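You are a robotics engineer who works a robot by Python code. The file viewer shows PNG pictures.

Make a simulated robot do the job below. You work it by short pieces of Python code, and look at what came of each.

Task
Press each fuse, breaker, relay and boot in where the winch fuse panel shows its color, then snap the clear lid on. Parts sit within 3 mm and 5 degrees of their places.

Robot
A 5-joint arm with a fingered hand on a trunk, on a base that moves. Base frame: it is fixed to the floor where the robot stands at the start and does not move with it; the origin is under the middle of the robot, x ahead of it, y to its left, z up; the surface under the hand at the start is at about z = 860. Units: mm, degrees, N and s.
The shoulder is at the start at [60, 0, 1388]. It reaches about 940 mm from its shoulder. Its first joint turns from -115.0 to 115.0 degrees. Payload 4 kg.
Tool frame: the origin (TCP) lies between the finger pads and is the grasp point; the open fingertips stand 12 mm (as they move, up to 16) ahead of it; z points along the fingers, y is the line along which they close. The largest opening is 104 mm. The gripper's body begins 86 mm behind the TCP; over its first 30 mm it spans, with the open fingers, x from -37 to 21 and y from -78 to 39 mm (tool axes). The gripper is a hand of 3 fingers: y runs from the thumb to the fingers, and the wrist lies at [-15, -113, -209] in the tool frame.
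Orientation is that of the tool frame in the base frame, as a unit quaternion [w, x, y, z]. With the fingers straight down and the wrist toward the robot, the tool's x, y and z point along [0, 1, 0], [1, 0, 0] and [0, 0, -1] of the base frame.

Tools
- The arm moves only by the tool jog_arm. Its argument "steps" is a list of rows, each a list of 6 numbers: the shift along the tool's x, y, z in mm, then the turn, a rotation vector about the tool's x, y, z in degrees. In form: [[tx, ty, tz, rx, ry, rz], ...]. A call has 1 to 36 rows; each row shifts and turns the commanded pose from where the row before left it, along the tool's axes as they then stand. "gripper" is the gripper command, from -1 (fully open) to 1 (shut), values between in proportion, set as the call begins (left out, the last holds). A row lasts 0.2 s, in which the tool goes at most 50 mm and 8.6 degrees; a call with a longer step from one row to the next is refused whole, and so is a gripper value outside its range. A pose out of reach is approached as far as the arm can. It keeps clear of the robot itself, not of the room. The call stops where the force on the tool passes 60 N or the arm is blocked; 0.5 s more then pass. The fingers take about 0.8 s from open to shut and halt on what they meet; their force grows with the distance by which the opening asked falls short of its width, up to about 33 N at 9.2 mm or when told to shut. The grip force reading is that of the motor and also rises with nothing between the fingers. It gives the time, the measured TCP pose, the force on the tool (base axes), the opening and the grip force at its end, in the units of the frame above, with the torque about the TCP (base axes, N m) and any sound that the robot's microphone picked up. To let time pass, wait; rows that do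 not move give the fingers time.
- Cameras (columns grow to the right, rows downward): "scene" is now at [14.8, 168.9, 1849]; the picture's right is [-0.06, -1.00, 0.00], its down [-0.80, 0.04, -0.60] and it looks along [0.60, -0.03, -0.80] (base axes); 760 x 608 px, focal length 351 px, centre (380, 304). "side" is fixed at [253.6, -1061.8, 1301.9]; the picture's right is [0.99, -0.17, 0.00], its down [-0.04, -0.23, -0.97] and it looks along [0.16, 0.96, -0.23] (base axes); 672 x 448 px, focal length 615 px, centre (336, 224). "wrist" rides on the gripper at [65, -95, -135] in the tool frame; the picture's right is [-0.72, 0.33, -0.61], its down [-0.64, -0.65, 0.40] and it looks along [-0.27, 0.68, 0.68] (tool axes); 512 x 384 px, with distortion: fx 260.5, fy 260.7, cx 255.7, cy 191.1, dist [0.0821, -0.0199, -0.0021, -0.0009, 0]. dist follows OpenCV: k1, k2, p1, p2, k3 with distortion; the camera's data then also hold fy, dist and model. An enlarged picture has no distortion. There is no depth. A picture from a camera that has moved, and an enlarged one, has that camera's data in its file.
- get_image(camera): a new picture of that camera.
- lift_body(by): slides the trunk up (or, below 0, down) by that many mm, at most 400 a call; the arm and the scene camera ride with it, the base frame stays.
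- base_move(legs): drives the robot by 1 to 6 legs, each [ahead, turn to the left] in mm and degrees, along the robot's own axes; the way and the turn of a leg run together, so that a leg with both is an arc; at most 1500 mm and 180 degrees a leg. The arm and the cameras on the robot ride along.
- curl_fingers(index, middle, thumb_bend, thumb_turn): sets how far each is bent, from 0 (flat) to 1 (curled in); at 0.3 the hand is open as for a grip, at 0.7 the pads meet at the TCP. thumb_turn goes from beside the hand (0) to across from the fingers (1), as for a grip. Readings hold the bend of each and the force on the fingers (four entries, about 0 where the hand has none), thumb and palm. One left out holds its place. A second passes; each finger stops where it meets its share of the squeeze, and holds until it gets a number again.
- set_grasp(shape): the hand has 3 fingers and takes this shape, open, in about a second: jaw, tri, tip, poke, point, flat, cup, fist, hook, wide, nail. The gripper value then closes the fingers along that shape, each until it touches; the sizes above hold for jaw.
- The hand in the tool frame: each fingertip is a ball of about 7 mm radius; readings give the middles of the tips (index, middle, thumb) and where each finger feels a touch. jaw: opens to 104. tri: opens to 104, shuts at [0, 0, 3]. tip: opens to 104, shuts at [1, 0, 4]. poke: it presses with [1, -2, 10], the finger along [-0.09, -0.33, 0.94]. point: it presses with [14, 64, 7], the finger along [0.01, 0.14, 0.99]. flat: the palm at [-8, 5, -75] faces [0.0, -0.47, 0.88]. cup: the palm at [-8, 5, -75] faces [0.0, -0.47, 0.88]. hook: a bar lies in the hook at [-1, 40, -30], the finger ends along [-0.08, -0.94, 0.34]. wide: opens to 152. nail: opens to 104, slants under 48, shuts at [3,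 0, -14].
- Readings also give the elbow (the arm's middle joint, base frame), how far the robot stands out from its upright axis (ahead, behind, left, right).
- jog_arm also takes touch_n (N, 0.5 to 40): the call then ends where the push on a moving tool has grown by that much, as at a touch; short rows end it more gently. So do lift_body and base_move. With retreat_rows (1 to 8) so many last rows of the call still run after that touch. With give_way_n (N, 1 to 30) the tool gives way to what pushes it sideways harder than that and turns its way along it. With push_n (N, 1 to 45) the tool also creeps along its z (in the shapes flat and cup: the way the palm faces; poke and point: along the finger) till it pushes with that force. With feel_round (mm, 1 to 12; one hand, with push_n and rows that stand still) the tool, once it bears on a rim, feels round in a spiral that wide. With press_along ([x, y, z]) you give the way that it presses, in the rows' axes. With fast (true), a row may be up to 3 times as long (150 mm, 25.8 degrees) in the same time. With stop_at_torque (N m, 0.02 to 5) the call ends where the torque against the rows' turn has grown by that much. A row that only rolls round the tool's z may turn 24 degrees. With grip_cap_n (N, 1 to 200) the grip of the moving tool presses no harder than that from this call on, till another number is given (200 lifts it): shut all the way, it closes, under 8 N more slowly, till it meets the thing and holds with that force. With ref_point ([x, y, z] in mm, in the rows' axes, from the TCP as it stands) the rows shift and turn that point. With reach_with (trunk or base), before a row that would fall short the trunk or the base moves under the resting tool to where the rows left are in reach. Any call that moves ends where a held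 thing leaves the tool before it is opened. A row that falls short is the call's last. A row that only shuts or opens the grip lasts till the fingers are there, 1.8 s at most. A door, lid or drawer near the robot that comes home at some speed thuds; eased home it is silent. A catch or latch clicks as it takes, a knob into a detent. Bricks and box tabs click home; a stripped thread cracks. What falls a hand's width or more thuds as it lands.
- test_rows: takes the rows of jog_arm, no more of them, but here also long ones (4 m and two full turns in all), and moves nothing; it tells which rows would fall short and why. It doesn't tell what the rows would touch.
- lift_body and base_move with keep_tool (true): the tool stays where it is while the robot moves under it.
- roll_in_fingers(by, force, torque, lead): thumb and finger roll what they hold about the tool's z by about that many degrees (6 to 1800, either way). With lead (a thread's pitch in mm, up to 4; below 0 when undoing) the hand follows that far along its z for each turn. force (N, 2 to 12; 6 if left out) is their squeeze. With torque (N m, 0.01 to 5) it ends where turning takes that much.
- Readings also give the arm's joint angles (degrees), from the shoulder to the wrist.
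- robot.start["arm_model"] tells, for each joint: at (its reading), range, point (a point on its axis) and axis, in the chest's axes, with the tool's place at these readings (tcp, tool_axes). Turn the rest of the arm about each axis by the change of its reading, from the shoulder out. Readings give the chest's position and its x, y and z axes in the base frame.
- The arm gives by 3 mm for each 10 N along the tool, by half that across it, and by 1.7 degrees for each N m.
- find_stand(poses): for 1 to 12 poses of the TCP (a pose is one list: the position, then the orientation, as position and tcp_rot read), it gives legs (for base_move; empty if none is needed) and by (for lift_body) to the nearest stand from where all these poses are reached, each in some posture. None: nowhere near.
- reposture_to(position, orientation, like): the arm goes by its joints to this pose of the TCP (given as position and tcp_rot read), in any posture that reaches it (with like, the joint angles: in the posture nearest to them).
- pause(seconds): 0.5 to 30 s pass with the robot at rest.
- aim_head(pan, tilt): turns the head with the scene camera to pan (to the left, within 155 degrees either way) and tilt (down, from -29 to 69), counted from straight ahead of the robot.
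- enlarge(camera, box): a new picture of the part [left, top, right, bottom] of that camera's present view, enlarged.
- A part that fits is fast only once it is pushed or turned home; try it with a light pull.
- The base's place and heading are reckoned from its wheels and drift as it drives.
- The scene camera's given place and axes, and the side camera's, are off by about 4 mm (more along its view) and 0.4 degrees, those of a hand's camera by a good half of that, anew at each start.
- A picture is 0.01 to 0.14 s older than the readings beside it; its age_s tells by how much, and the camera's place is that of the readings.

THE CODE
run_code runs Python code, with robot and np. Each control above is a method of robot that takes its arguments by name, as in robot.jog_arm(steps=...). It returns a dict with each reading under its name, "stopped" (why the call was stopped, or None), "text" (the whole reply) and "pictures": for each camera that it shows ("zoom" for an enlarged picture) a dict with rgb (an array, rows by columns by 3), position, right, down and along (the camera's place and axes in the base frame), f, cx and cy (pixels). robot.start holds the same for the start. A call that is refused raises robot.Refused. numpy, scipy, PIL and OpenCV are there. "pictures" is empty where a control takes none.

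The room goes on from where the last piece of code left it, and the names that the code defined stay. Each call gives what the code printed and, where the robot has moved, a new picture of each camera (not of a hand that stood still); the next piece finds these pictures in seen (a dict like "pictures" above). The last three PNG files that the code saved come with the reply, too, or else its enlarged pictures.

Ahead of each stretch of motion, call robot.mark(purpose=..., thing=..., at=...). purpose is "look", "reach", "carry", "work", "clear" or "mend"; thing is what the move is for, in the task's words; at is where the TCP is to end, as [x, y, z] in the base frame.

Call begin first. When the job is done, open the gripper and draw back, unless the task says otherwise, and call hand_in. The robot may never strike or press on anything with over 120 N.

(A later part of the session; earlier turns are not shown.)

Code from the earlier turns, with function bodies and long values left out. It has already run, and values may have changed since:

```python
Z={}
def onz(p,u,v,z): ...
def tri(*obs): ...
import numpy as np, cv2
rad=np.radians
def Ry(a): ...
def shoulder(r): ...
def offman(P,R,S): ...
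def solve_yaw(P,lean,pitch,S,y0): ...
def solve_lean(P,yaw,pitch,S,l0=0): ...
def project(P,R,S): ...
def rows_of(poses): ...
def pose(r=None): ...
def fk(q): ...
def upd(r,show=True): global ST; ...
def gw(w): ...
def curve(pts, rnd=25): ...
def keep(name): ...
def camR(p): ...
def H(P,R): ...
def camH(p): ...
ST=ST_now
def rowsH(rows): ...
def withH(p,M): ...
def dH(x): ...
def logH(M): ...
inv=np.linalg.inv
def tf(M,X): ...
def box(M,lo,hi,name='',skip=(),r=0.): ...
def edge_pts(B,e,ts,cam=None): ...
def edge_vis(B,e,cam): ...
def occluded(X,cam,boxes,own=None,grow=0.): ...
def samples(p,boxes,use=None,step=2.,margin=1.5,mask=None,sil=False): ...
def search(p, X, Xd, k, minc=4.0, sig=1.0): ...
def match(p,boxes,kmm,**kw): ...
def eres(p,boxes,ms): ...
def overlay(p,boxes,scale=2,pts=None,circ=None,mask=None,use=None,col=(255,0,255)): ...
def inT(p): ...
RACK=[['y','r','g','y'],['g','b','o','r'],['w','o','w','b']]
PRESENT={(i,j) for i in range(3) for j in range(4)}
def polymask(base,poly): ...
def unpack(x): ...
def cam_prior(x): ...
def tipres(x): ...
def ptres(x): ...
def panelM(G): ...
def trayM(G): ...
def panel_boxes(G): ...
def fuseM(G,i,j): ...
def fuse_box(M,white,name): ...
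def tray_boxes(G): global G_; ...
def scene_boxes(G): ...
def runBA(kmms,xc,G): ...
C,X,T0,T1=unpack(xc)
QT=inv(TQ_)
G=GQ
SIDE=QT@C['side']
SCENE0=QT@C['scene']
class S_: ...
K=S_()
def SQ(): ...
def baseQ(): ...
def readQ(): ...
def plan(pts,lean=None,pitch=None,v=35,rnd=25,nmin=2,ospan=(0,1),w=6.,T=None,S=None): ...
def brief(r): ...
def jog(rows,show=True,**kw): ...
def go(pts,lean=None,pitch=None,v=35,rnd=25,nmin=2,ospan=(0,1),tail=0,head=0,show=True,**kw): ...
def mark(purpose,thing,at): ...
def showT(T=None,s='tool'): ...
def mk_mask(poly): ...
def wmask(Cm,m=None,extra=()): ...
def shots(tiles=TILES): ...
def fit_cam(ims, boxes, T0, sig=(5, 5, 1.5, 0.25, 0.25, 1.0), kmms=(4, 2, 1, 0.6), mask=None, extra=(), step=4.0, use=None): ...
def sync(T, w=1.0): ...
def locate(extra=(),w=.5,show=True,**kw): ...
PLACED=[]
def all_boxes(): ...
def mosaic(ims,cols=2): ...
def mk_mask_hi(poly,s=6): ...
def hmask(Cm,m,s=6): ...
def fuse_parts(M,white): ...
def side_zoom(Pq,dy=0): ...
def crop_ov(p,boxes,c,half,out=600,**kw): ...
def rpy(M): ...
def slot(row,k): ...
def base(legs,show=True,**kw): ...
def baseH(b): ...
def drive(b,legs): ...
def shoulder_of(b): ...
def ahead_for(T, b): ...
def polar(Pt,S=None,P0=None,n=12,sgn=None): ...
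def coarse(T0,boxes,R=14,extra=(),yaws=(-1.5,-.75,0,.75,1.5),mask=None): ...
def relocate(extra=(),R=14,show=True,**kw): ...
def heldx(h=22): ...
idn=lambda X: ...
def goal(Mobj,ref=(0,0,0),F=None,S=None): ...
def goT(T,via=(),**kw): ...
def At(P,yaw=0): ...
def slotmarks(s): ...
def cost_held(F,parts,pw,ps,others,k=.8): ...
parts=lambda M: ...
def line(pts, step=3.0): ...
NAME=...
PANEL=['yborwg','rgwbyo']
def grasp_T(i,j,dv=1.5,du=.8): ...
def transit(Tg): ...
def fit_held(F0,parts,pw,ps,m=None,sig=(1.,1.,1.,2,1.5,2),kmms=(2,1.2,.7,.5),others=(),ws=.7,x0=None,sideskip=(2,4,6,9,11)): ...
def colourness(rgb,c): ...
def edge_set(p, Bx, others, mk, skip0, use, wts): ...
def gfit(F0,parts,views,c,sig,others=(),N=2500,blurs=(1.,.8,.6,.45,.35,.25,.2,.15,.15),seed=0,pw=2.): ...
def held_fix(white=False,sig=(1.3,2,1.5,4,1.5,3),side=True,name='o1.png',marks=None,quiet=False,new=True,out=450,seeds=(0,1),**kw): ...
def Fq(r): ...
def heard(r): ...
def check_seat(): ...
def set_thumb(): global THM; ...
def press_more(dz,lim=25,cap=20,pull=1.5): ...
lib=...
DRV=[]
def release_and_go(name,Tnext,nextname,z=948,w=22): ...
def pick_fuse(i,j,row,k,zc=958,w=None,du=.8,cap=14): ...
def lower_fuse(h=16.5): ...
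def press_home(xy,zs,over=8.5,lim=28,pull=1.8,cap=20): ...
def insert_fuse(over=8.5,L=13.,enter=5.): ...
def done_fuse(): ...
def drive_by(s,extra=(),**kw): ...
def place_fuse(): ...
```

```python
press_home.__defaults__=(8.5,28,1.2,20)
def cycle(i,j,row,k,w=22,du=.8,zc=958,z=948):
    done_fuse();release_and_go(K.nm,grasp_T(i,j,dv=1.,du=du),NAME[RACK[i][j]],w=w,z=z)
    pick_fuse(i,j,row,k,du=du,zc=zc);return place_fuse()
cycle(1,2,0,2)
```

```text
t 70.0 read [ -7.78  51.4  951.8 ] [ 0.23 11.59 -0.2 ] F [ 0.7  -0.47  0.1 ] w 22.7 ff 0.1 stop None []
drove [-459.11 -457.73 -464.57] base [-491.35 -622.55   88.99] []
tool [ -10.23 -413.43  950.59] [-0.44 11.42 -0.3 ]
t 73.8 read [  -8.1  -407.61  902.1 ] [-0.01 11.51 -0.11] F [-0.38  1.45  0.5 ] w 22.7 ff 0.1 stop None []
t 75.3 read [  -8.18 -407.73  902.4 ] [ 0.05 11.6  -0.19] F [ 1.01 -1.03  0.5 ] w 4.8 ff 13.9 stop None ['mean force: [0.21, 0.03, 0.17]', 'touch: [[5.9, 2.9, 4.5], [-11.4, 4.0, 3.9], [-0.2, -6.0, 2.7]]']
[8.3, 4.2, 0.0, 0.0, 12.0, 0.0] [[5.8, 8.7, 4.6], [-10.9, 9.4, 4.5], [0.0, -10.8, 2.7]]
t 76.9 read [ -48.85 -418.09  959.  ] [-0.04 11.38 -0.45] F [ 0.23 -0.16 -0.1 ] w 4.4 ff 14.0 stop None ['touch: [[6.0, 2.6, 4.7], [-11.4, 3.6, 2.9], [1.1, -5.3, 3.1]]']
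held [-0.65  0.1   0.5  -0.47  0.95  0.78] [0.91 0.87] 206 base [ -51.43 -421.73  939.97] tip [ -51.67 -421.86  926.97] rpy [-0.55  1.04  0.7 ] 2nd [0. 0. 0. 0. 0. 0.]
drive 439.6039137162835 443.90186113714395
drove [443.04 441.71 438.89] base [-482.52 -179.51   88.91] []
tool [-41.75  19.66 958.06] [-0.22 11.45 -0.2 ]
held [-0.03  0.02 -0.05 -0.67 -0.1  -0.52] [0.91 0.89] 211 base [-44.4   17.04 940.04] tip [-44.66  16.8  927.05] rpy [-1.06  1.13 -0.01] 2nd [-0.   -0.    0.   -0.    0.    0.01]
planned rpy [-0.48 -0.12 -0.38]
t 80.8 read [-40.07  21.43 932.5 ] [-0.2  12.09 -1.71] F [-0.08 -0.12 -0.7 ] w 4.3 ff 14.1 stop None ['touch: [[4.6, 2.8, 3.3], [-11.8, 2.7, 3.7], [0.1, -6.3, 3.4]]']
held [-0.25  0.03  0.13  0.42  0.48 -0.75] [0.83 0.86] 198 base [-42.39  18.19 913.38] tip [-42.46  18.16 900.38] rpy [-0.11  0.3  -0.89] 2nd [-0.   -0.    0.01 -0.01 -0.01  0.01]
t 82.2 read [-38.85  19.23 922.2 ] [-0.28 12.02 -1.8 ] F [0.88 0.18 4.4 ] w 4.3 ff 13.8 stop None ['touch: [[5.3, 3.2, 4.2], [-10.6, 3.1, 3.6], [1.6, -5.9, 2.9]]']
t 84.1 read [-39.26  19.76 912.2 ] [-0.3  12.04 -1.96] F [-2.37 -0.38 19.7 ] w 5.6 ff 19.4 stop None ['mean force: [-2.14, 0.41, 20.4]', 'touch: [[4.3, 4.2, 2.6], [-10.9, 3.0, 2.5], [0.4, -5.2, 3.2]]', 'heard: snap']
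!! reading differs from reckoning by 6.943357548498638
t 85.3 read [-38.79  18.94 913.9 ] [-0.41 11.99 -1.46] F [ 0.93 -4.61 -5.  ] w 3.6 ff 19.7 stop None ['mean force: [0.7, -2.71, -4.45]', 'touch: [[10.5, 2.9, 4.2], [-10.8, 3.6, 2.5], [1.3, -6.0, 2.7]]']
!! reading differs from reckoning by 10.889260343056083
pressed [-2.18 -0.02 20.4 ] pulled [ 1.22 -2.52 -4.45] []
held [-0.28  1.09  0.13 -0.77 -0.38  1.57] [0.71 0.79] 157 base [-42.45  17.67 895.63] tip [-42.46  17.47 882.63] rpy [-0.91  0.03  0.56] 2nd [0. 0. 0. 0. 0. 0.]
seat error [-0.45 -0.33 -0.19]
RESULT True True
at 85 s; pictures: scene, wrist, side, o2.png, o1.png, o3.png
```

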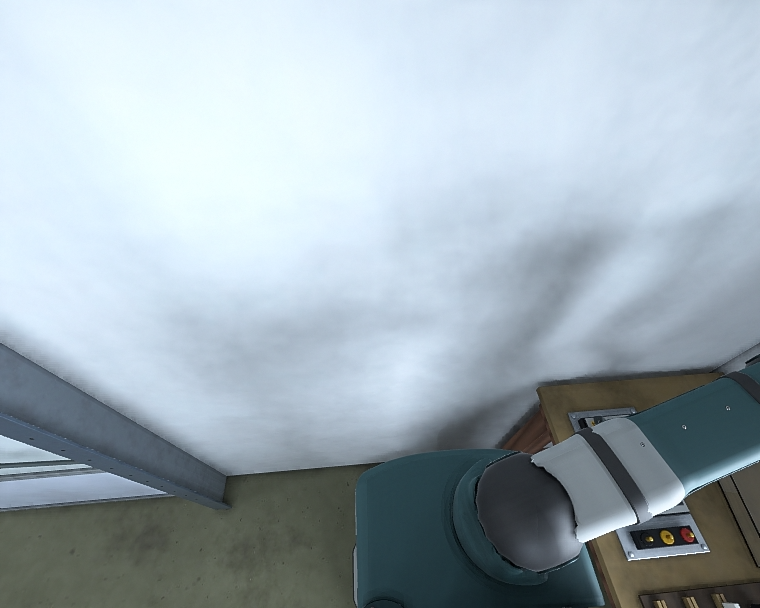

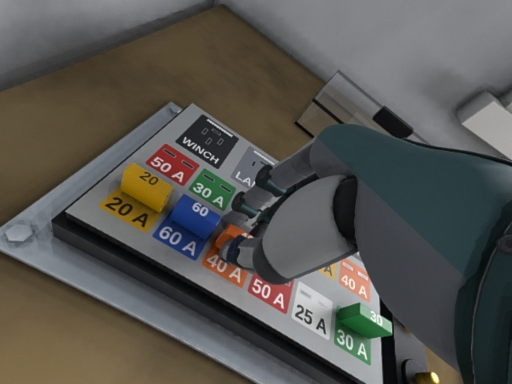

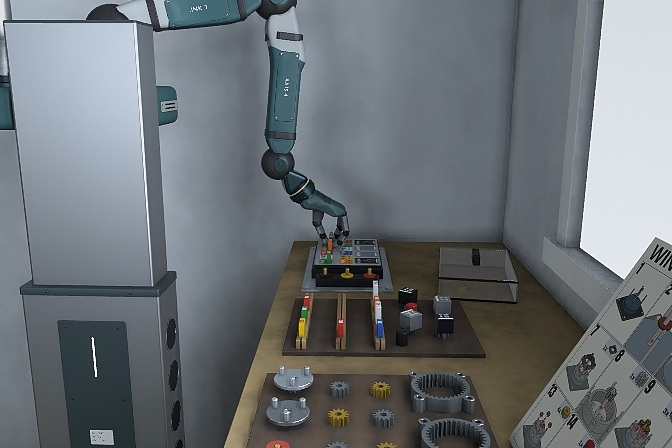

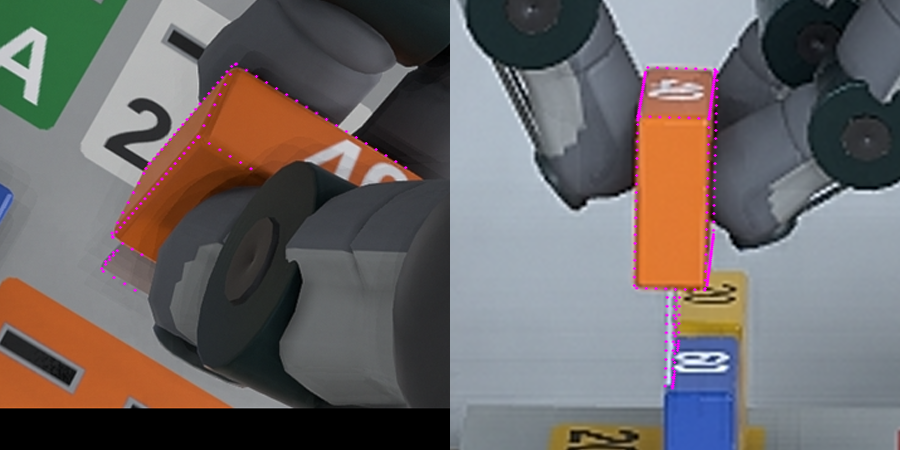

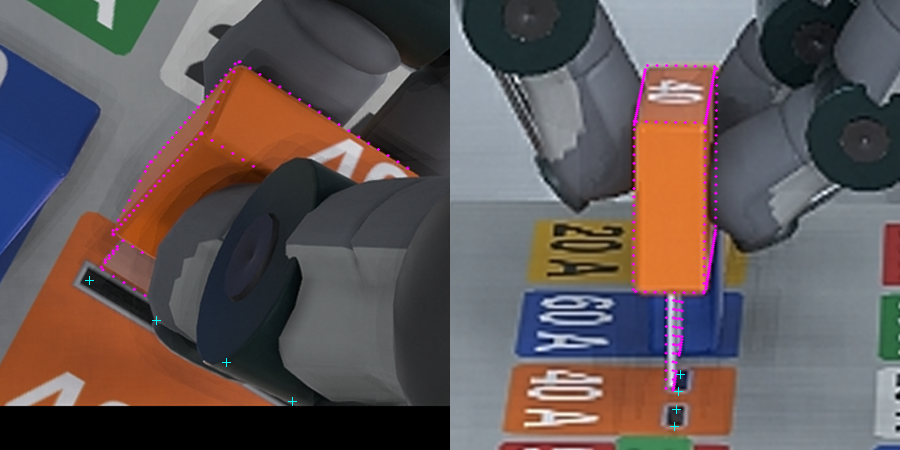

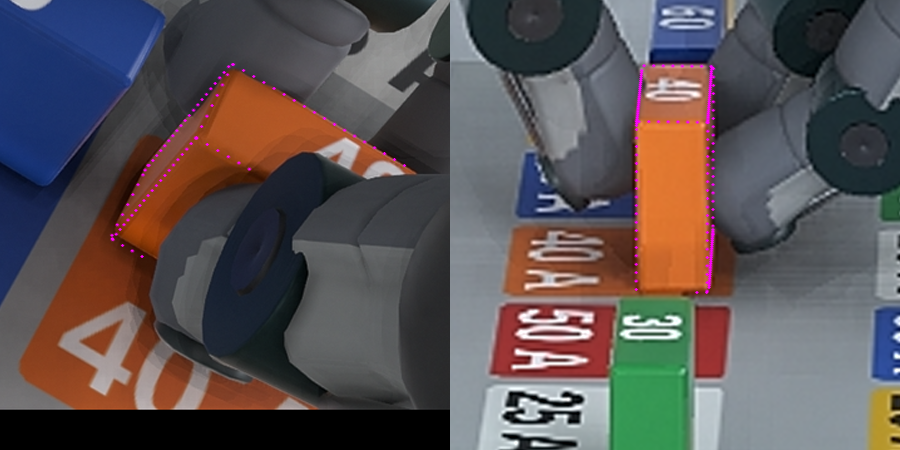

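```python
press_home.__defaults__=(8.,28,1.2,16)
cycle(0,1,0,3)
```

```text
t 87.9 read [-66.94  14.86 950.5 ] [-0.2  11.51 -0.06] F [-0.29 -0.06 -0.3 ] w 23.9 ff 0.1 stop None []
drove [-364.61 -363.52 -354.64] base [-488.88 -535.43   89.09] []
tool [ -72.98 -339.73  949.28] [ 0.2  11.46  0.01]
t 91.6 read [ -72.88 -350.32  904.1 ] [-0.28 10.94 -0.02] F [-0.59  0.39 -0.5 ] w 23.9 ff 0.0 stop None []
t 92.9 read [ -72.78 -350.81  903.8 ] [-0.27 10.85  0.05] F [ 1.51  0.1  -1.1 ] w 8.1 ff 13.7 stop None ['mean force: [0.11, -0.09, 0.28]', 'touch: [[5.8, 3.5, 4.3], [-10.5, 4.4, 4.2], [0.2, -5.6, 2.2]]']
[4.5, 2.0, 0.1, 0.0, 6.0, 0.1] [[6.1, 8.0, 3.9], [-11.7, 9.6, 2.9], [-0.5, -11.5, 1.9]]
t 94.3 read [ -46.19 -341.55  958.1 ] [ 0.16 10.7  -0.16] F [ 0.   -0.51 -0.8 ] w 7.2 ff 14.3 stop None ['touch: [[6.9, 4.4, 4.6], [-11.2, 4.3, 3.4], [-0.4, -4.6, 1.9]]']
held [-0.1   0.21 -0.18 -1.12  0.76 -0.26] [0.87 0.83] 208 base [ -47.66 -341.94  938.92] tip [ -47.88 -342.23  925.93] rpy [-1.26  0.96  0.14] 2nd [0. 0. 0. 0. 0. 0.]
drive 325.30466683962385 313.1542130389842
drove [315.58 314.64 315.67] base [-484.92 -224.72   89.34] []
tool [-42.55 -26.2  958.29] [ 0.43 10.86 -0.15]
held [-0.14  0.07  0.37 -0.44 -0.48  0.76] [0.83 0.89] 212 base [-44.61 -26.28 939.43] tip [-44.7  -26.63 926.43] rpy [-1.56  0.43  1.13] 2nd [ 0.   -0.   -0.    0.01 -0.01 -0.  ]
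planned rpy [-0. -0. -0.]
t 97.5 read [-37.89 -17.59 931.2 ] [-0.6  12.31 -0.64] F [-0.17 -0.65  0.1 ] w 7.2 ff 14.1 stop None ['touch: [[6.3, 4.0, 4.3], [-11.7, 4.0, 2.6], [-0.4, -4.4, 2.7]]']
held [-0.23  0.08  0.42 -0.17 -0.25  0.51] [0.79 0.79] 193 base [-41.17 -17.31 911.92] tip [-41.09 -17.35 898.92] rpy [-0.19 -0.37  0.63] 2nd [ 0.   -0.    0.   -0.01  0.01  0.  ]
t 98.8 read [-39.1  -18.32 924.2 ] [-0.7  12.33 -0.79] F [0.65 0.34 4.  ] w 7.3 ff 13.9 stop None ['touch: [[6.1, 3.3, 3.1], [-11.7, 4.3, 3.6], [0.3, -5.0, 1.8]]']
t 100.8 read [-39.48 -19.43 913.2 ] [-0.74 12.37 -1.11] F [ 0.84  0.38 17.  ] w 7.7 ff 16.4 stop None ['mean force: [0.61, 0.28, 15.26]', 'touch: [[5.7, 3.4, 3.0], [-11.3, 3.2, 2.5], [0.9, -6.3, 1.8]]', 'heard: snap']
!! reading differs from reckoning by 7.5035099248548764
t 101.7 read [-40.08 -18.02 915.3 ] [-0.52 12.16 -0.67] F [ 0.19  1.06 -1.5 ] w 7.2 ff 15.8 stop None ['mean force: [1.34, 0.24, -1.06]', 'touch: [[6.3, 3.0, 3.6], [-10.9, 3.9, 3.5], [-0.5, -5.6, 1.9]]']
!! reading differs from reckoning by 7.455066535305113
pressed [ 0.54  0.4  15.26] pulled [ 1.26  0.51 -1.06] []
held [-0.49  0.08  0.06 -0.1  -0.61 -0.37] [0.74 0.63] 138 base [-42.28 -17.78 896.01] tip [-42.07 -17.9  883.02] rpy [-0.51 -0.94  0.23] 2nd [0. 0. 0. 0. 0. 0.]
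seat error [-0.28  0.22  0.2 ]
RESULT False True
at 102 s; pictures: scene, wrist, side, o2.png, o1.png, o3.png
```

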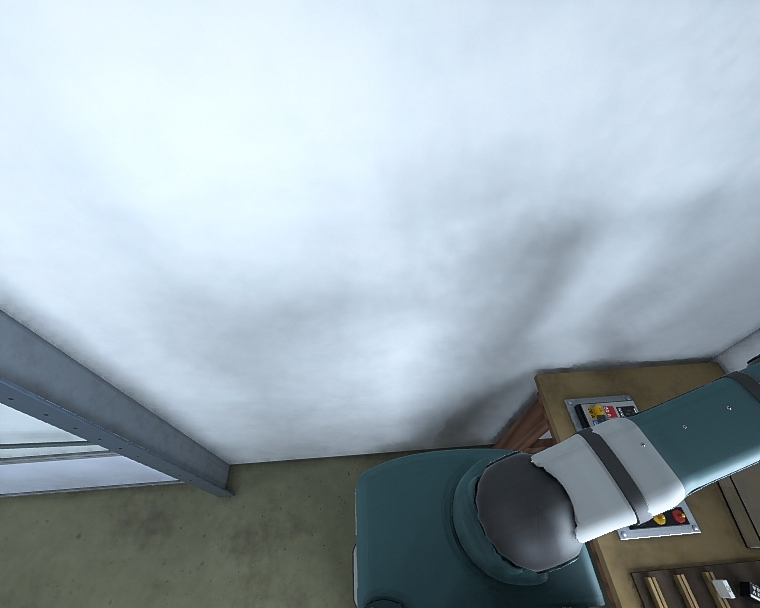

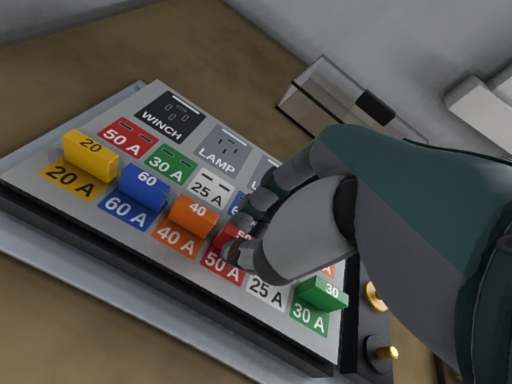

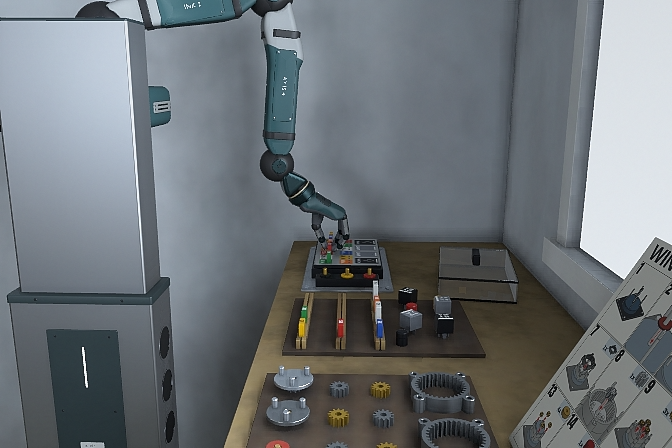

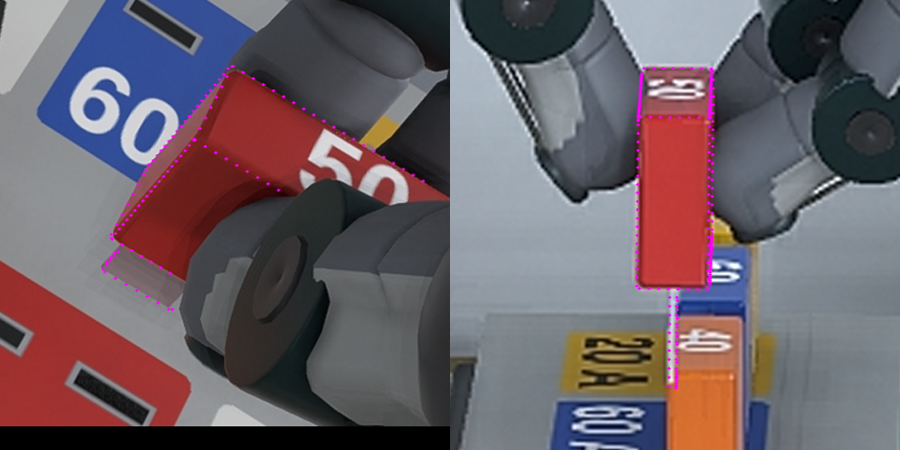

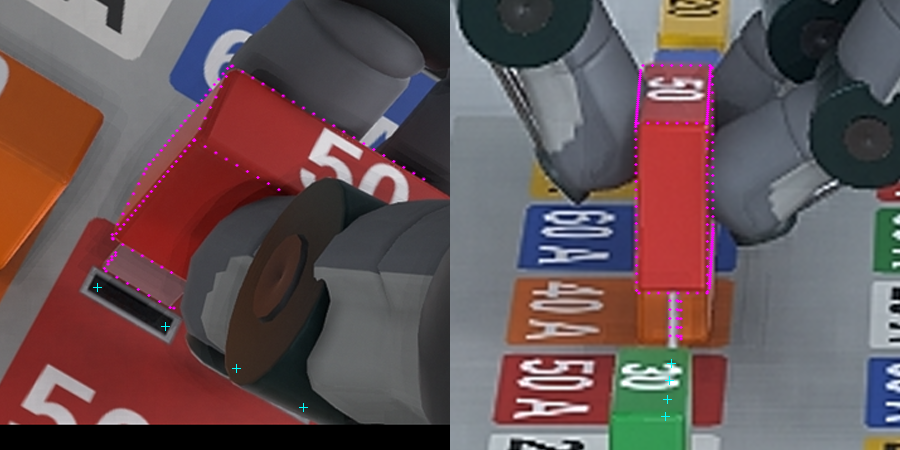

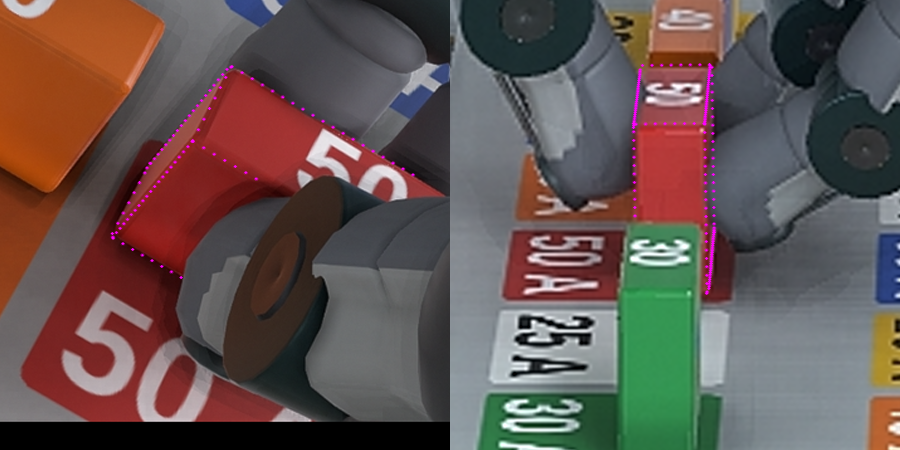

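```python
Tc=K.T.copy();mark('work',K.nm,Tc[:3,3])
r=jog(line([Tc[:3,3]+[0,0,1.6]],5)+[[0]*6]*2);print(Fq(r),heard(r));K.T=Tc
def press_home(xy,zs,over=8.,lim=28,pull=2.1,cap=16):
    Tc=K.T.copy();r=jog(line([[*xy,zs-over]],2.5)+[[0]*6]*2,touch_n=lim,gripper=1,grip_cap_n=cap);f=Fq(r)
    K.T=H([*xy,zs],Tc[:3,:3])
    if not heard(r) or r['stopped']: print('no snap or stopped',f);K.T=readQ();return False
    Tc=K.T.copy();up=f[2]/2.1+pull
    r=jog(line([Tc[:3,3]+[0,0,up]],5)+[[0]*6]*2);f2=Fq(r);K.T=readQ()
    print('pressed',f,'pulled',f2,heard(r))
    return f2[2]<-1.5 and not heard(r)
ps=withH(Z['side_rel0'],SIDE);pc=withH(Z['sc_rel6'],SCENE0);pt=withH(Z['sc_tray0'],SCENE0);pw0=withH(Z['w0_rel'],QT@C['w0'])
print('greyA',tri((ps,345,141),(pt,415,100)),'blackA',tri((ps,139,90),(pt,337,179)),'red',tri((ps,161,177),(pt,403,190),(pw0,353,241)))
print('yellow',tri((pt,343,108),(pw0,343,115)))
print('blackB',onz(ps,355,247,905),'greyB',onz(ps,157,228,905),'black boot',onz(ps,103,336,894),onz(ps,101,413,867.5))
```

```text
t 102.4 read [-40.21 -18.08 915.7 ] [-0.57 12.16 -0.67] F [ 0.62  0.94 -4.7 ] w 6.7 ff 16.0 stop None ['mean force: [1.14, -0.16, -4.3]', 'touch: [[5.0, 3.2, 2.2], [-11.1, 3.6, 2.4], [-0.7, -4.7, 2.1]]']
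[ 1.15  0.07 -4.3 ] []
greyA (array([ 177.69, -349.44,  905.28]), array([1.36, 1.36])) blackA (array([ 116.65, -303.87,  904.15]), array([0.57, 0.57])) red (array([ 120.82, -345.16,  890.23]), array([0.29, 0.77, 0.68]))
yellow (array([ 178.37, -305.79,  889.43]), array([0.6, 0.6]))
blackB [ 166.27 -438.57  905.  ] greyB [ 110.98 -425.56  905.  ] black boot [  91.2  -478.95  894.  ] [  92.06 -471.04  867.5 ]
at 102 s; pictures: scene, wrist, side
```

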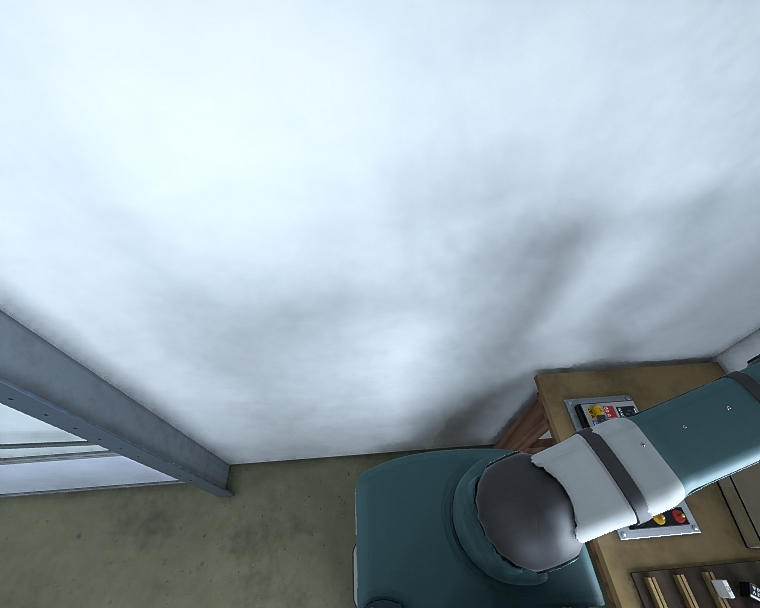

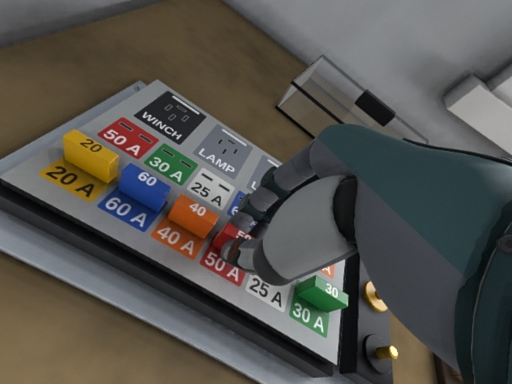

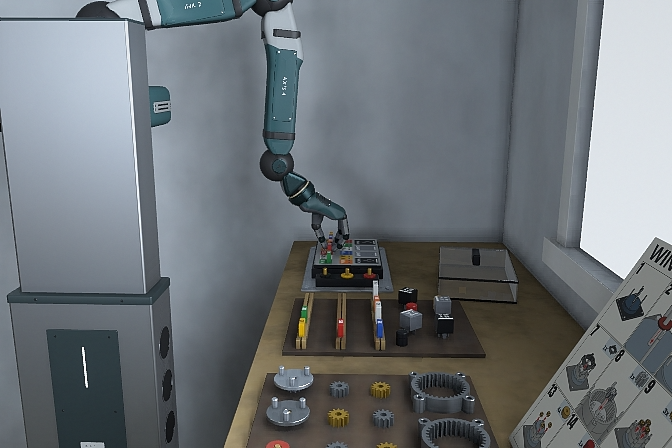

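```python
cycle(1,3,1,0)
```

```text
t 105.1 read [ -3.66  -9.67 950.2 ] [-0.25 11.67 -0.01] F [-0.45  0.72 -0.5 ] w 23.7 ff 0.1 stop None []
drove [-458.29 -456.92 -456.2 ] base [-490.22 -677.54   89.15] []
tool [  -9.45 -464.25  949.74] [-0.44 11.6  -0.06]
t 109.2 read [ -10.79 -467.08  901.6 ] [ 0.14 11.1  -0.  ] F [ 0.38 -0.84  0.4 ] w 23.7 ff 0.0 stop None []
t 110.5 read [ -10.65 -467.26  901.7 ] [ 0.14 11.1  -0.  ] F [ 0.81 -0.44  0.4 ] w 6.9 ff 13.9 stop None ['mean force: [0.01, -0.19, 0.03]', 'touch: [[6.2, 4.5, 4.2], [-10.7, 3.3, 4.3], [-0.4, -4.9, 2.3]]']
[5.3, 2.1, 0.0, 0.0, 7.3, 0.0] [[6.3, 8.6, 3.6], [-11.2, 9.9, 3.7], [-0.6, -11.5, 3.1]]
t 111.9 read [  -2.21 -467.4   959.  ] [ 0.06 11.06 -0.41] F [-0.02 -0.41 -0.6 ] w 5.7 ff 14.3 stop None ['touch: [[5.3, 3.5, 4.1], [-11.2, 4.4, 2.6], [0.1, -4.8, 2.3]]']
held [-0.51  0.43  0.18 -1.64  0.09 -0.25] [0.87 0.91] 219 base [  -5.15 -468.02  939.58] tip [  -5.14 -468.41  926.58] rpy [-1.74 -0.03 -0.27] 2nd [0. 0. 0. 0. 0. 0.]
drive 558.180436065764 535.7113593024159
drove [540.21 538.58 541.96] base [-482.15 -137.36   89.12] []
tool [  4.65  74.56 957.65] [ 0.04 11.06 -0.41]
held [ 0.28  0.05  0.03 -0.19  0.06  0.23] [0.89 1.03] 221 base [  2.71  73.95 939.43] tip [  2.71  73.52 926.43] rpy [-1.89 -0.01 -0.05] 2nd [ 0.    0.   -0.   -0.01  0.01 -0.02]
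planned rpy [-0.22 -0.06 -0.18]
t 116.0 read [  7.06  89.69 932.3 ] [ 0.01 12.46 -0.49] F [-0.36  0.74  0.8 ] w 5.6 ff 14.2 stop None ['touch: [[5.1, 3.9, 4.0], [-11.1, 4.0, 4.1], [-0.1, -4.3, 2.9]]']
held [-0.25  0.05  0.42 -0.23 -0.19  0.21] [0.82 1.  ] 209 base [  4.15  89.34 912.91] tip [  4.23  89.12 899.91] rpy [-0.96 -0.34  0.13] 2nd [-0.01  0.    0.   -0.01 -0.01 -0.04]
t 117.3 read [  7.07  89.62 923.8 ] [-0.01 12.55 -0.56] F [0.28 1.08 4.3 ] w 5.6 ff 13.7 stop None ['touch: [[5.5, 4.8, 4.2], [-11.0, 3.7, 3.0], [-0.6, -4.9, 2.5]]']
t 119.3 read [  7.06  90.13 913.  ] [-0.04 12.5  -0.81] F [-2.36 -2.85 17.3 ] w 5.8 ff 15.8 stop None ['mean force: [-2.87, -2.59, 17.99]', 'touch: [[5.9, 4.5, 3.1], [-10.2, 3.1, 3.3], [0.7, -5.2, 3.5]]', 'heard: snap']
!! reading differs from reckoning by 7.929181618185804
t 120.4 read [  7.04  90.74 914.7 ] [ 0.01 12.53 -0.4 ] F [ 0.09 -2.84 -3.4 ] w 5.1 ff 15.9 stop None ['mean force: [-0.64, -2.33, -4.46]', 'touch: [[5.1, 3.7, 4.2], [-11.1, 4.1, 3.9], [0.0, -5.4, 2.4]]']
!! reading differs from reckoning by 9.647414029495653
pressed [-2.27 -3.13 17.99] pulled [-0.14 -2.41 -4.46] []
held [ 0.09 -0.67 -0.7   0.21  0.21 -0.61] [0.76 0.76] 172 base [  4.22  89.97 895.3 ] tip [  4.24  89.81 882.3 ] rpy [-0.69 -0.1  -0.41] 2nd [0. 0. 0. 0. 0. 0.]
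seat error [ 0.22 -0.03 -0.51]
RESULT True True
at 120 s; pictures: scene, wrist, side, o2.png, o1.png, o3.png
```

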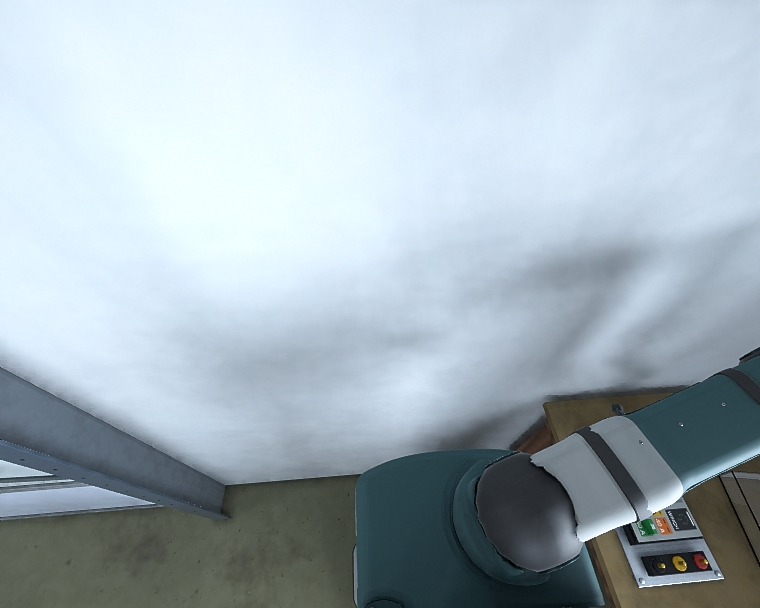

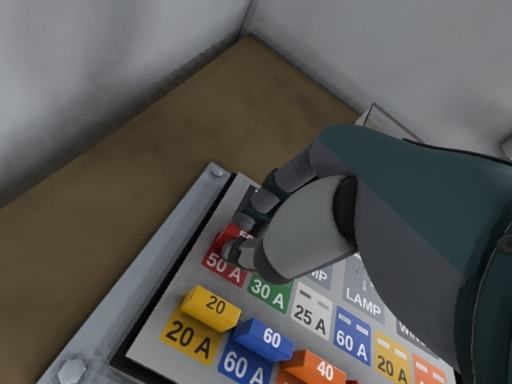

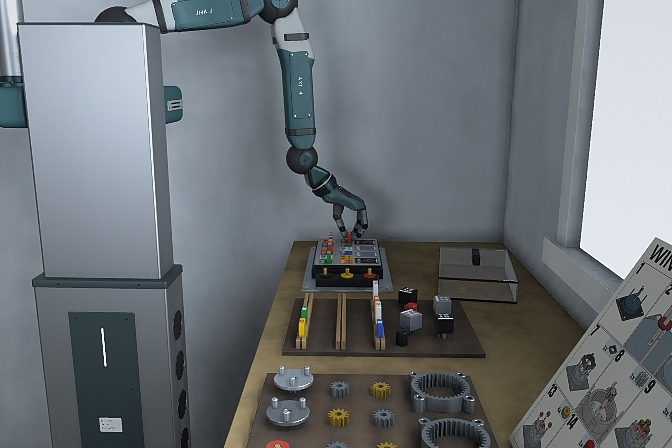

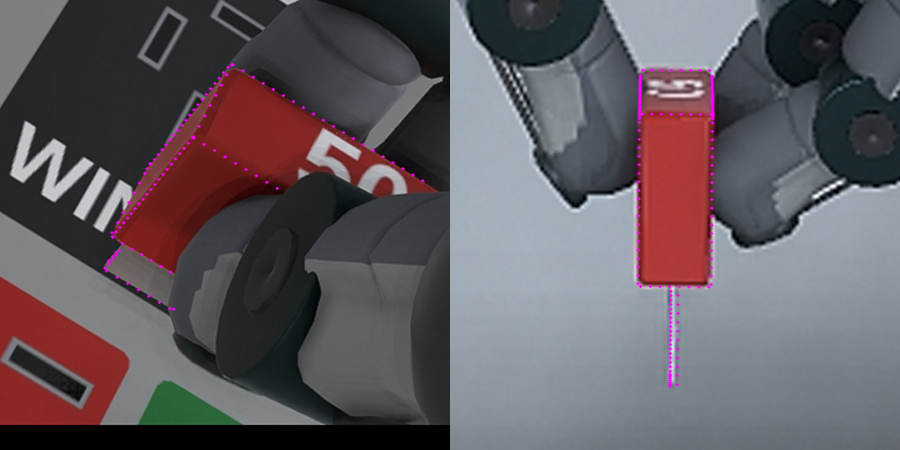

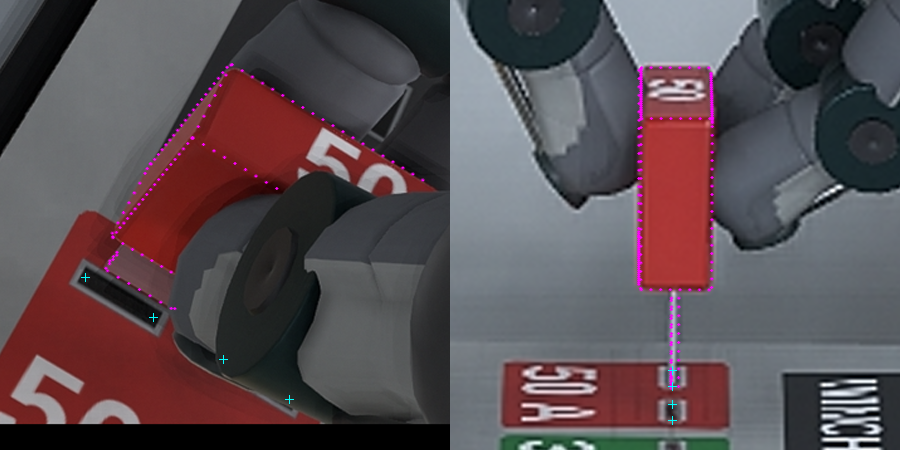

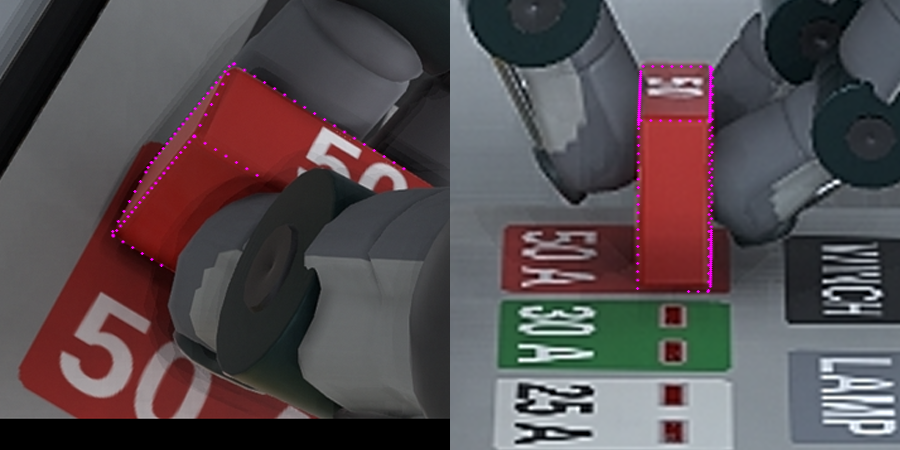

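```python
cycle(0,2,1,1)
```

```text
t 123.5 read [-66.68  64.04 950.6 ] [-0.18 11.78 -0.21] F [ 0.42 -0.52 -0.8 ] w 23.8 ff 0.1 stop None []
drove [-469.96 -468.55 -460.87] base [-489.65 -596.36   89.02] []
tool [ -73.66 -398.75  949.77] [-0.22 11.73 -0.17]
t 127.4 read [ -73.97 -405.88  901.9 ] [-0.12 10.77  0.01] F [ 0.8   0.07 -0.3 ] w 23.8 ff 0.1 stop None []
t 128.7 read [ -75.64 -405.72  902.1 ] [-0.12 10.86 -0.06] F [ 0.65 -0.17  0.9 ] w 5.1 ff 14.0 stop None ['mean force: [0.18, -0.1, 0.31]', 'touch: [[6.7, 2.6, 4.8], [-10.9, 3.4, 5.5], [-0.3, -6.8, 2.4]]']
[3.4, 3.3, 0.1, 0.0, 5.5, 0.1] [[5.8, 8.0, 4.0], [-11.2, 7.6, 4.3], [0.4, -12.1, 2.4]]
t 130.8 read [  -1.68 -389.14  957.  ] [-0.08 10.73 -0.4 ] F [ 1.02  0.02 -0.5 ] w 5.1 ff 13.7 stop None ['touch: [[4.8, 3.3, 4.3], [-11.0, 2.8, 4.3], [-1.4, -5.4, 2.4]]']
held [-0.99 -0.35  0.22 -0.43 -1.48 -3.14] [0.64 0.75] 156 base [  -4.95 -393.43  938.37] tip [  -4.62 -393.52  925.37] rpy [-0.4  -1.46 -3.09] 2nd [0. 0. 0. 0. 0. 0.]
drive 445.93759516071077 406.9374504155626
drove [414.74 413.49 412.27] base [-482.33 -177.95   88.48] []
tool [  8.53  22.14 957.53] [-0.65 10.84 -0.35]
held [-0.08 -0.32 -0.12  0.42  0.23  2.35] [0.75 0.8 ] 183 base [  6.07  18.68 938.85] tip [  6.35  18.68 925.85] rpy [-0.01 -1.24 -1.46] 2nd [-0.    0.   -0.    0.    0.14  0.11]
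planned rpy [0.83 0.26 0.63]
t 134.8 read [  5.74  57.99 931.8 ] [ 1.49 11.69  1.39] F [ 0.33 -0.54 -0.5 ] w 4.2 ff 13.8 stop None ['touch: [[5.3, 2.6, 4.0], [-11.6, 2.8, 4.6], [-1.2, -5.4, 1.8]]']
held [-0.44  0.15  0.56 -0.17 -0.29 -0.3 ] [0.7  0.76] 156 base [  3.06  55.61 912.74] tip [  3.03  55.74 899.74] rpy [0.57 0.14 0.46] 2nd [-0.    0.    0.   -0.01  0.   -0.  ]
t 136.1 read [  6.99  57.71 923.4 ] [ 1.51 11.63  1.14] F [-0.48  0.3   3.3 ] w 4.2 ff 13.9 stop None ['touch: [[6.0, 2.6, 4.4], [-11.4, 2.5, 3.7], [-1.4, -5.8, 2.6]]']
t 138.1 read [  6.98  56.38 913.2 ] [ 1.49 11.65  0.98] F [-2.56  0.45 15.4 ] w 4.3 ff 16.2 stop None ['mean force: [-3.17, 0.41, 14.9]', 'touch: [[6.5, 3.1, 3.1], [-9.8, 1.8, 4.5], [0.3, -7.1, 2.3]]', 'heard: snap']
!! reading differs from reckoning by 7.851070363844552
t 139.1 read [  6.67  55.49 915.1 ] [ 1.36 11.54  1.23] F [-1.75  1.86 -1.8 ] w 4.0 ff 15.7 stop None ['mean force: [-1.03, 1.78, -2.44]', 'touch: [[6.8, 3.8, 4.2], [-10.8, 2.1, 3.3], [-0.3, -6.0, 2.3]]']
!! reading differs from reckoning by 8.176115035699839
pressed [-3.18 -0.29 14.9 ] pulled [-1.39  1.51 -2.44] []
held [-0.22  1.24 -0.45 -0.55  0.67 -0.8 ] [0.65 0.84] 151 base [  4.51  53.82 895.45] tip [  4.35  53.79 882.45] rpy [-0.12  0.7  -0.5 ] 2nd [0. 0. 0. 0. 0. 0.]
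seat error [ 0.51 -0.18 -0.36]
RESULT True True
at 139 s; pictures: scene, wrist, side, o2.png, o1.png, o3.png
```

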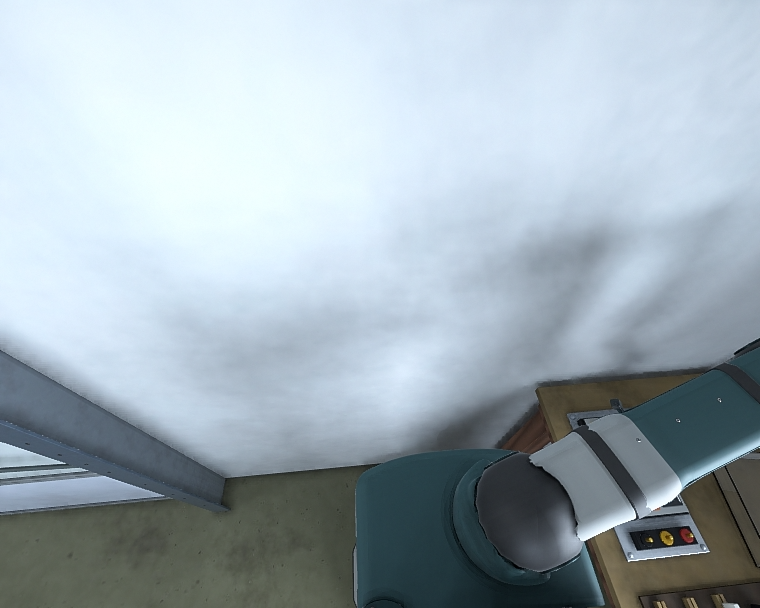

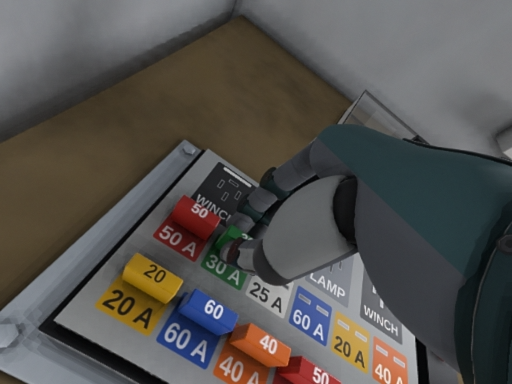

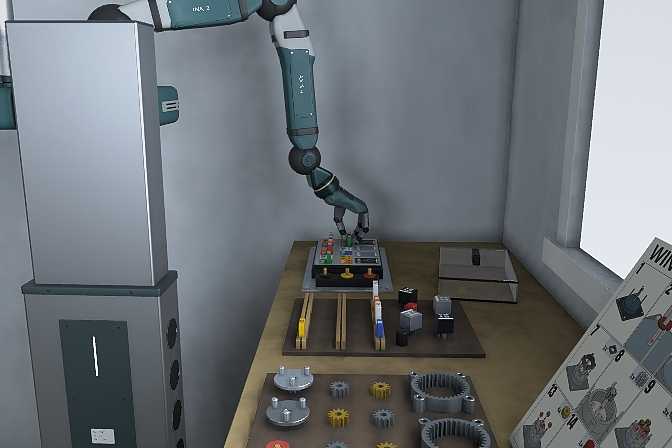

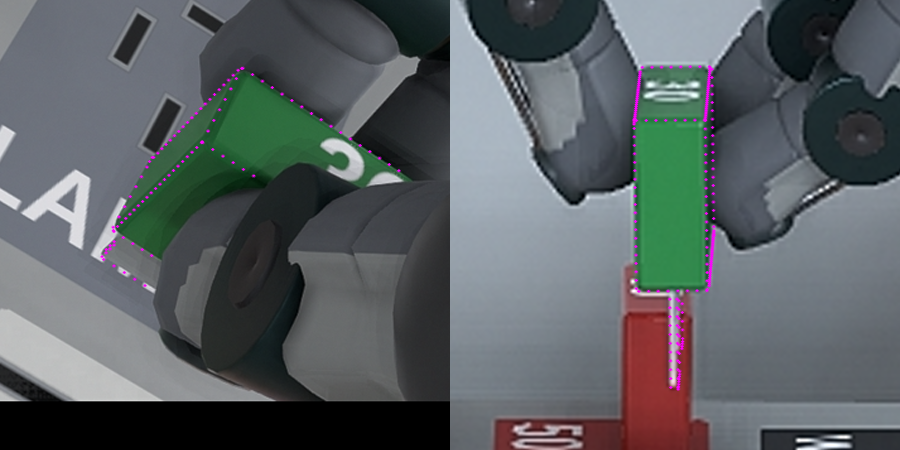

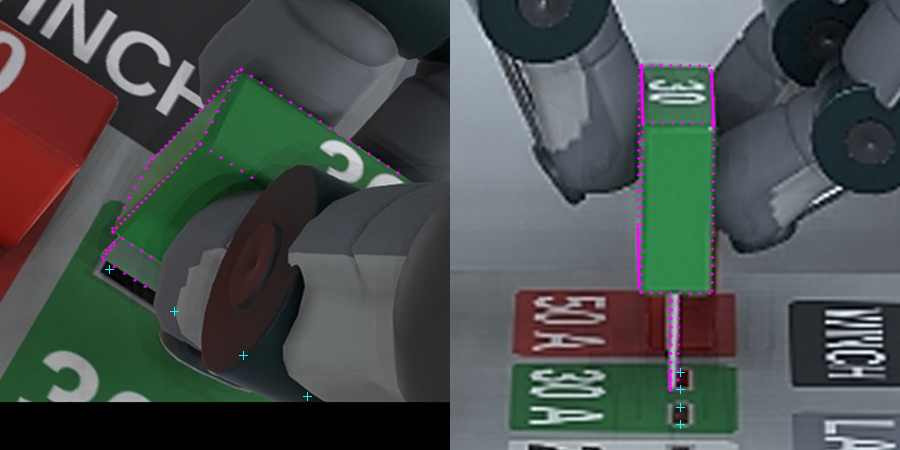

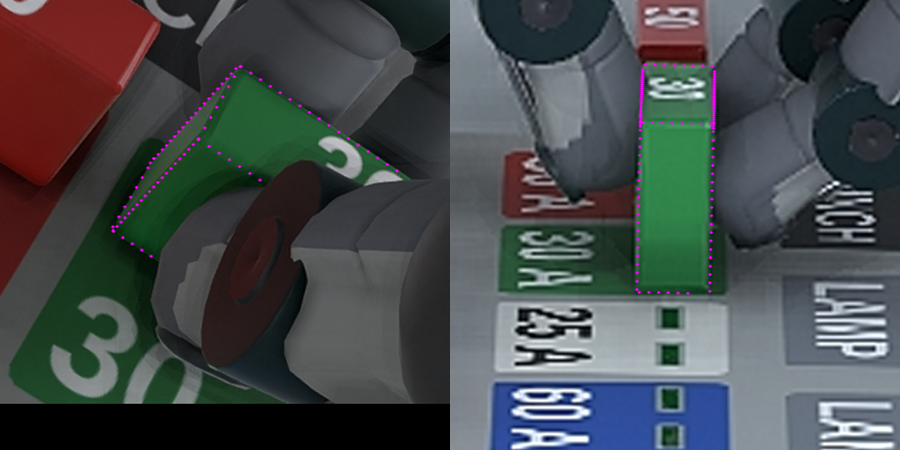

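```python
cycle(2,3,1,3,w=19,du=.3)
```

```text
t 141.1 read [ 67.74  57.23 948.7 ] [ 0.21 11.51  0.03] F [ 0.14 -0.17  0.  ] w 18.2 ff 0.1 stop None []
drove [-522.85 -521.28 -506.5 ] base [-493.9  -683.52   88.64] []
tool [  54.87 -449.96  949.08] [ 0.32 11.38 -0.06]
t 145.4 read [  56.9  -466.73  902.  ] [ 0.1  10.36  0.08] F [ 0.31 -0.03 -0.5 ] w 18.2 ff 0.0 stop None []
t 146.5 read [  56.74 -466.97  901.9 ] [-0.05 10.52  0.11] F [-0.22 -0.87 -1.  ] w 5.5 ff 13.7 stop None ['mean force: [0.3, -0.02, 0.31]', 'touch: [[5.0, 4.8, 3.6], [-11.7, 4.0, 3.9], [-0.1, -3.6, 3.5]]']
[6.6, 4.4, 0.0, 0.0, 10.4, 0.1] [[6.3, 9.4, 3.9], [-12.6, 8.8, 3.7], [-0.5, -9.0, 3.4]]
t 148.3 read [  -6.63 -482.28  959.2 ] [-0.   10.56 -0.22] F [ 0.26 -0.25 -0.2 ] w 3.8 ff 13.8 stop None ['touch: [[6.3, 5.7, 4.4], [-10.4, 4.1, 4.1], [0.2, -4.8, 3.1]]']
held [ 0.38  0.48 -0.16 -0.58  2.11 -2.74] [0.76 0.8 ] 188 base [  -7.8  -482.75  940.17] tip [  -8.28 -482.85  927.18] rpy [-0.47  2.06 -2.75] 2nd [0. 0. 0. 0. 0. 0.]
drive 464.9108877051434 439.2260910037286
drove [444.36 443.03 446.28] base [-484.26 -241.09   88.98] []
tool [  1.78 -36.76 958.75] [ 0.34 10.73 -0.15]
held [-0.74  0.14  0.32  1.11 -1.    2.64] [0.8  0.81] 185 base [ -0.63 -35.95 940.13] tip [ -0.9  -35.76 927.13] rpy [0.85 1.19 0.27] 2nd [-0.    0.    0.   -0.01 -0.01 -0.  ]
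planned rpy [1.42 0.43 1.14]
t 152.3 read [  8.93 -17.38 932.3 ] [ 1.23 11.36 -0.96] F [0.61 0.04 0.2 ] w 4.0 ff 14.0 stop None ['touch: [[5.9, 3.7, 4.0], [-11.6, 3.0, 4.2], [0.8, -4.2, 3.0]]']
held [ 0.16 -0.18 -0.26 -0.12  0.25 -1.81] [0.73 0.98] 199 base [  5.21 -17.2  912.71] tip [  5.05 -16.87 899.71] rpy [ 1.45  0.72 -0.59] 2nd [ 0. -0. -0.  0.  0. -0.]
t 153.6 read [  4.44 -19.15 923.9 ] [ 1.24 11.37 -1.12] F [0.39 0.09 4.  ] w 4.0 ff 13.9 stop None ['touch: [[6.1, 4.1, 2.9], [-10.8, 3.7, 3.9], [0.6, -5.3, 3.3]]']
t 155.6 read [  6.52 -18.37 912.7 ] [ 1.2  11.5  -1.52] F [-0.81  3.51 16.5 ] w 4.5 ff 16.0 stop None ['mean force: [-0.73, 3.53, 16.28]', 'touch: [[5.8, 3.7, 3.9], [-10.4, 2.6, 2.5], [0.6, -5.6, 3.3]]', 'heard: snap']
!! reading differs from reckoning by 6.5306986555726825
t 156.5 read [  6.16 -16.81 914.2 ] [ 1.33 11.28 -1.06] F [ 0.18  2.81 -2.5 ] w 3.9 ff 15.9 stop None ['mean force: [0.78, 3.54, -2.09]', 'touch: [[6.2, 3.7, 3.7], [-11.8, 2.8, 4.0], [0.7, -5.6, 3.8]]']
!! reading differs from reckoning by 10.632428553211176
pressed [-1.5   3.28 16.28] pulled [-0.03  3.62 -2.09] []
held [-0.15  0.25 -0.28 -1.44 -0.38 -0.31] [0.72 0.77] 170 base [  4.16 -18.13 895.41] tip [  4.09 -18.16 882.41] rpy [-0.16  0.3  -0.9 ] 2nd [0. 0. 0. 0. 0. 0.]
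seat error [ 0.16 -0.13 -0.4 ]
RESULT True True
at 157 s; pictures: scene, wrist, side, o2.png, o1.png, o3.png
```

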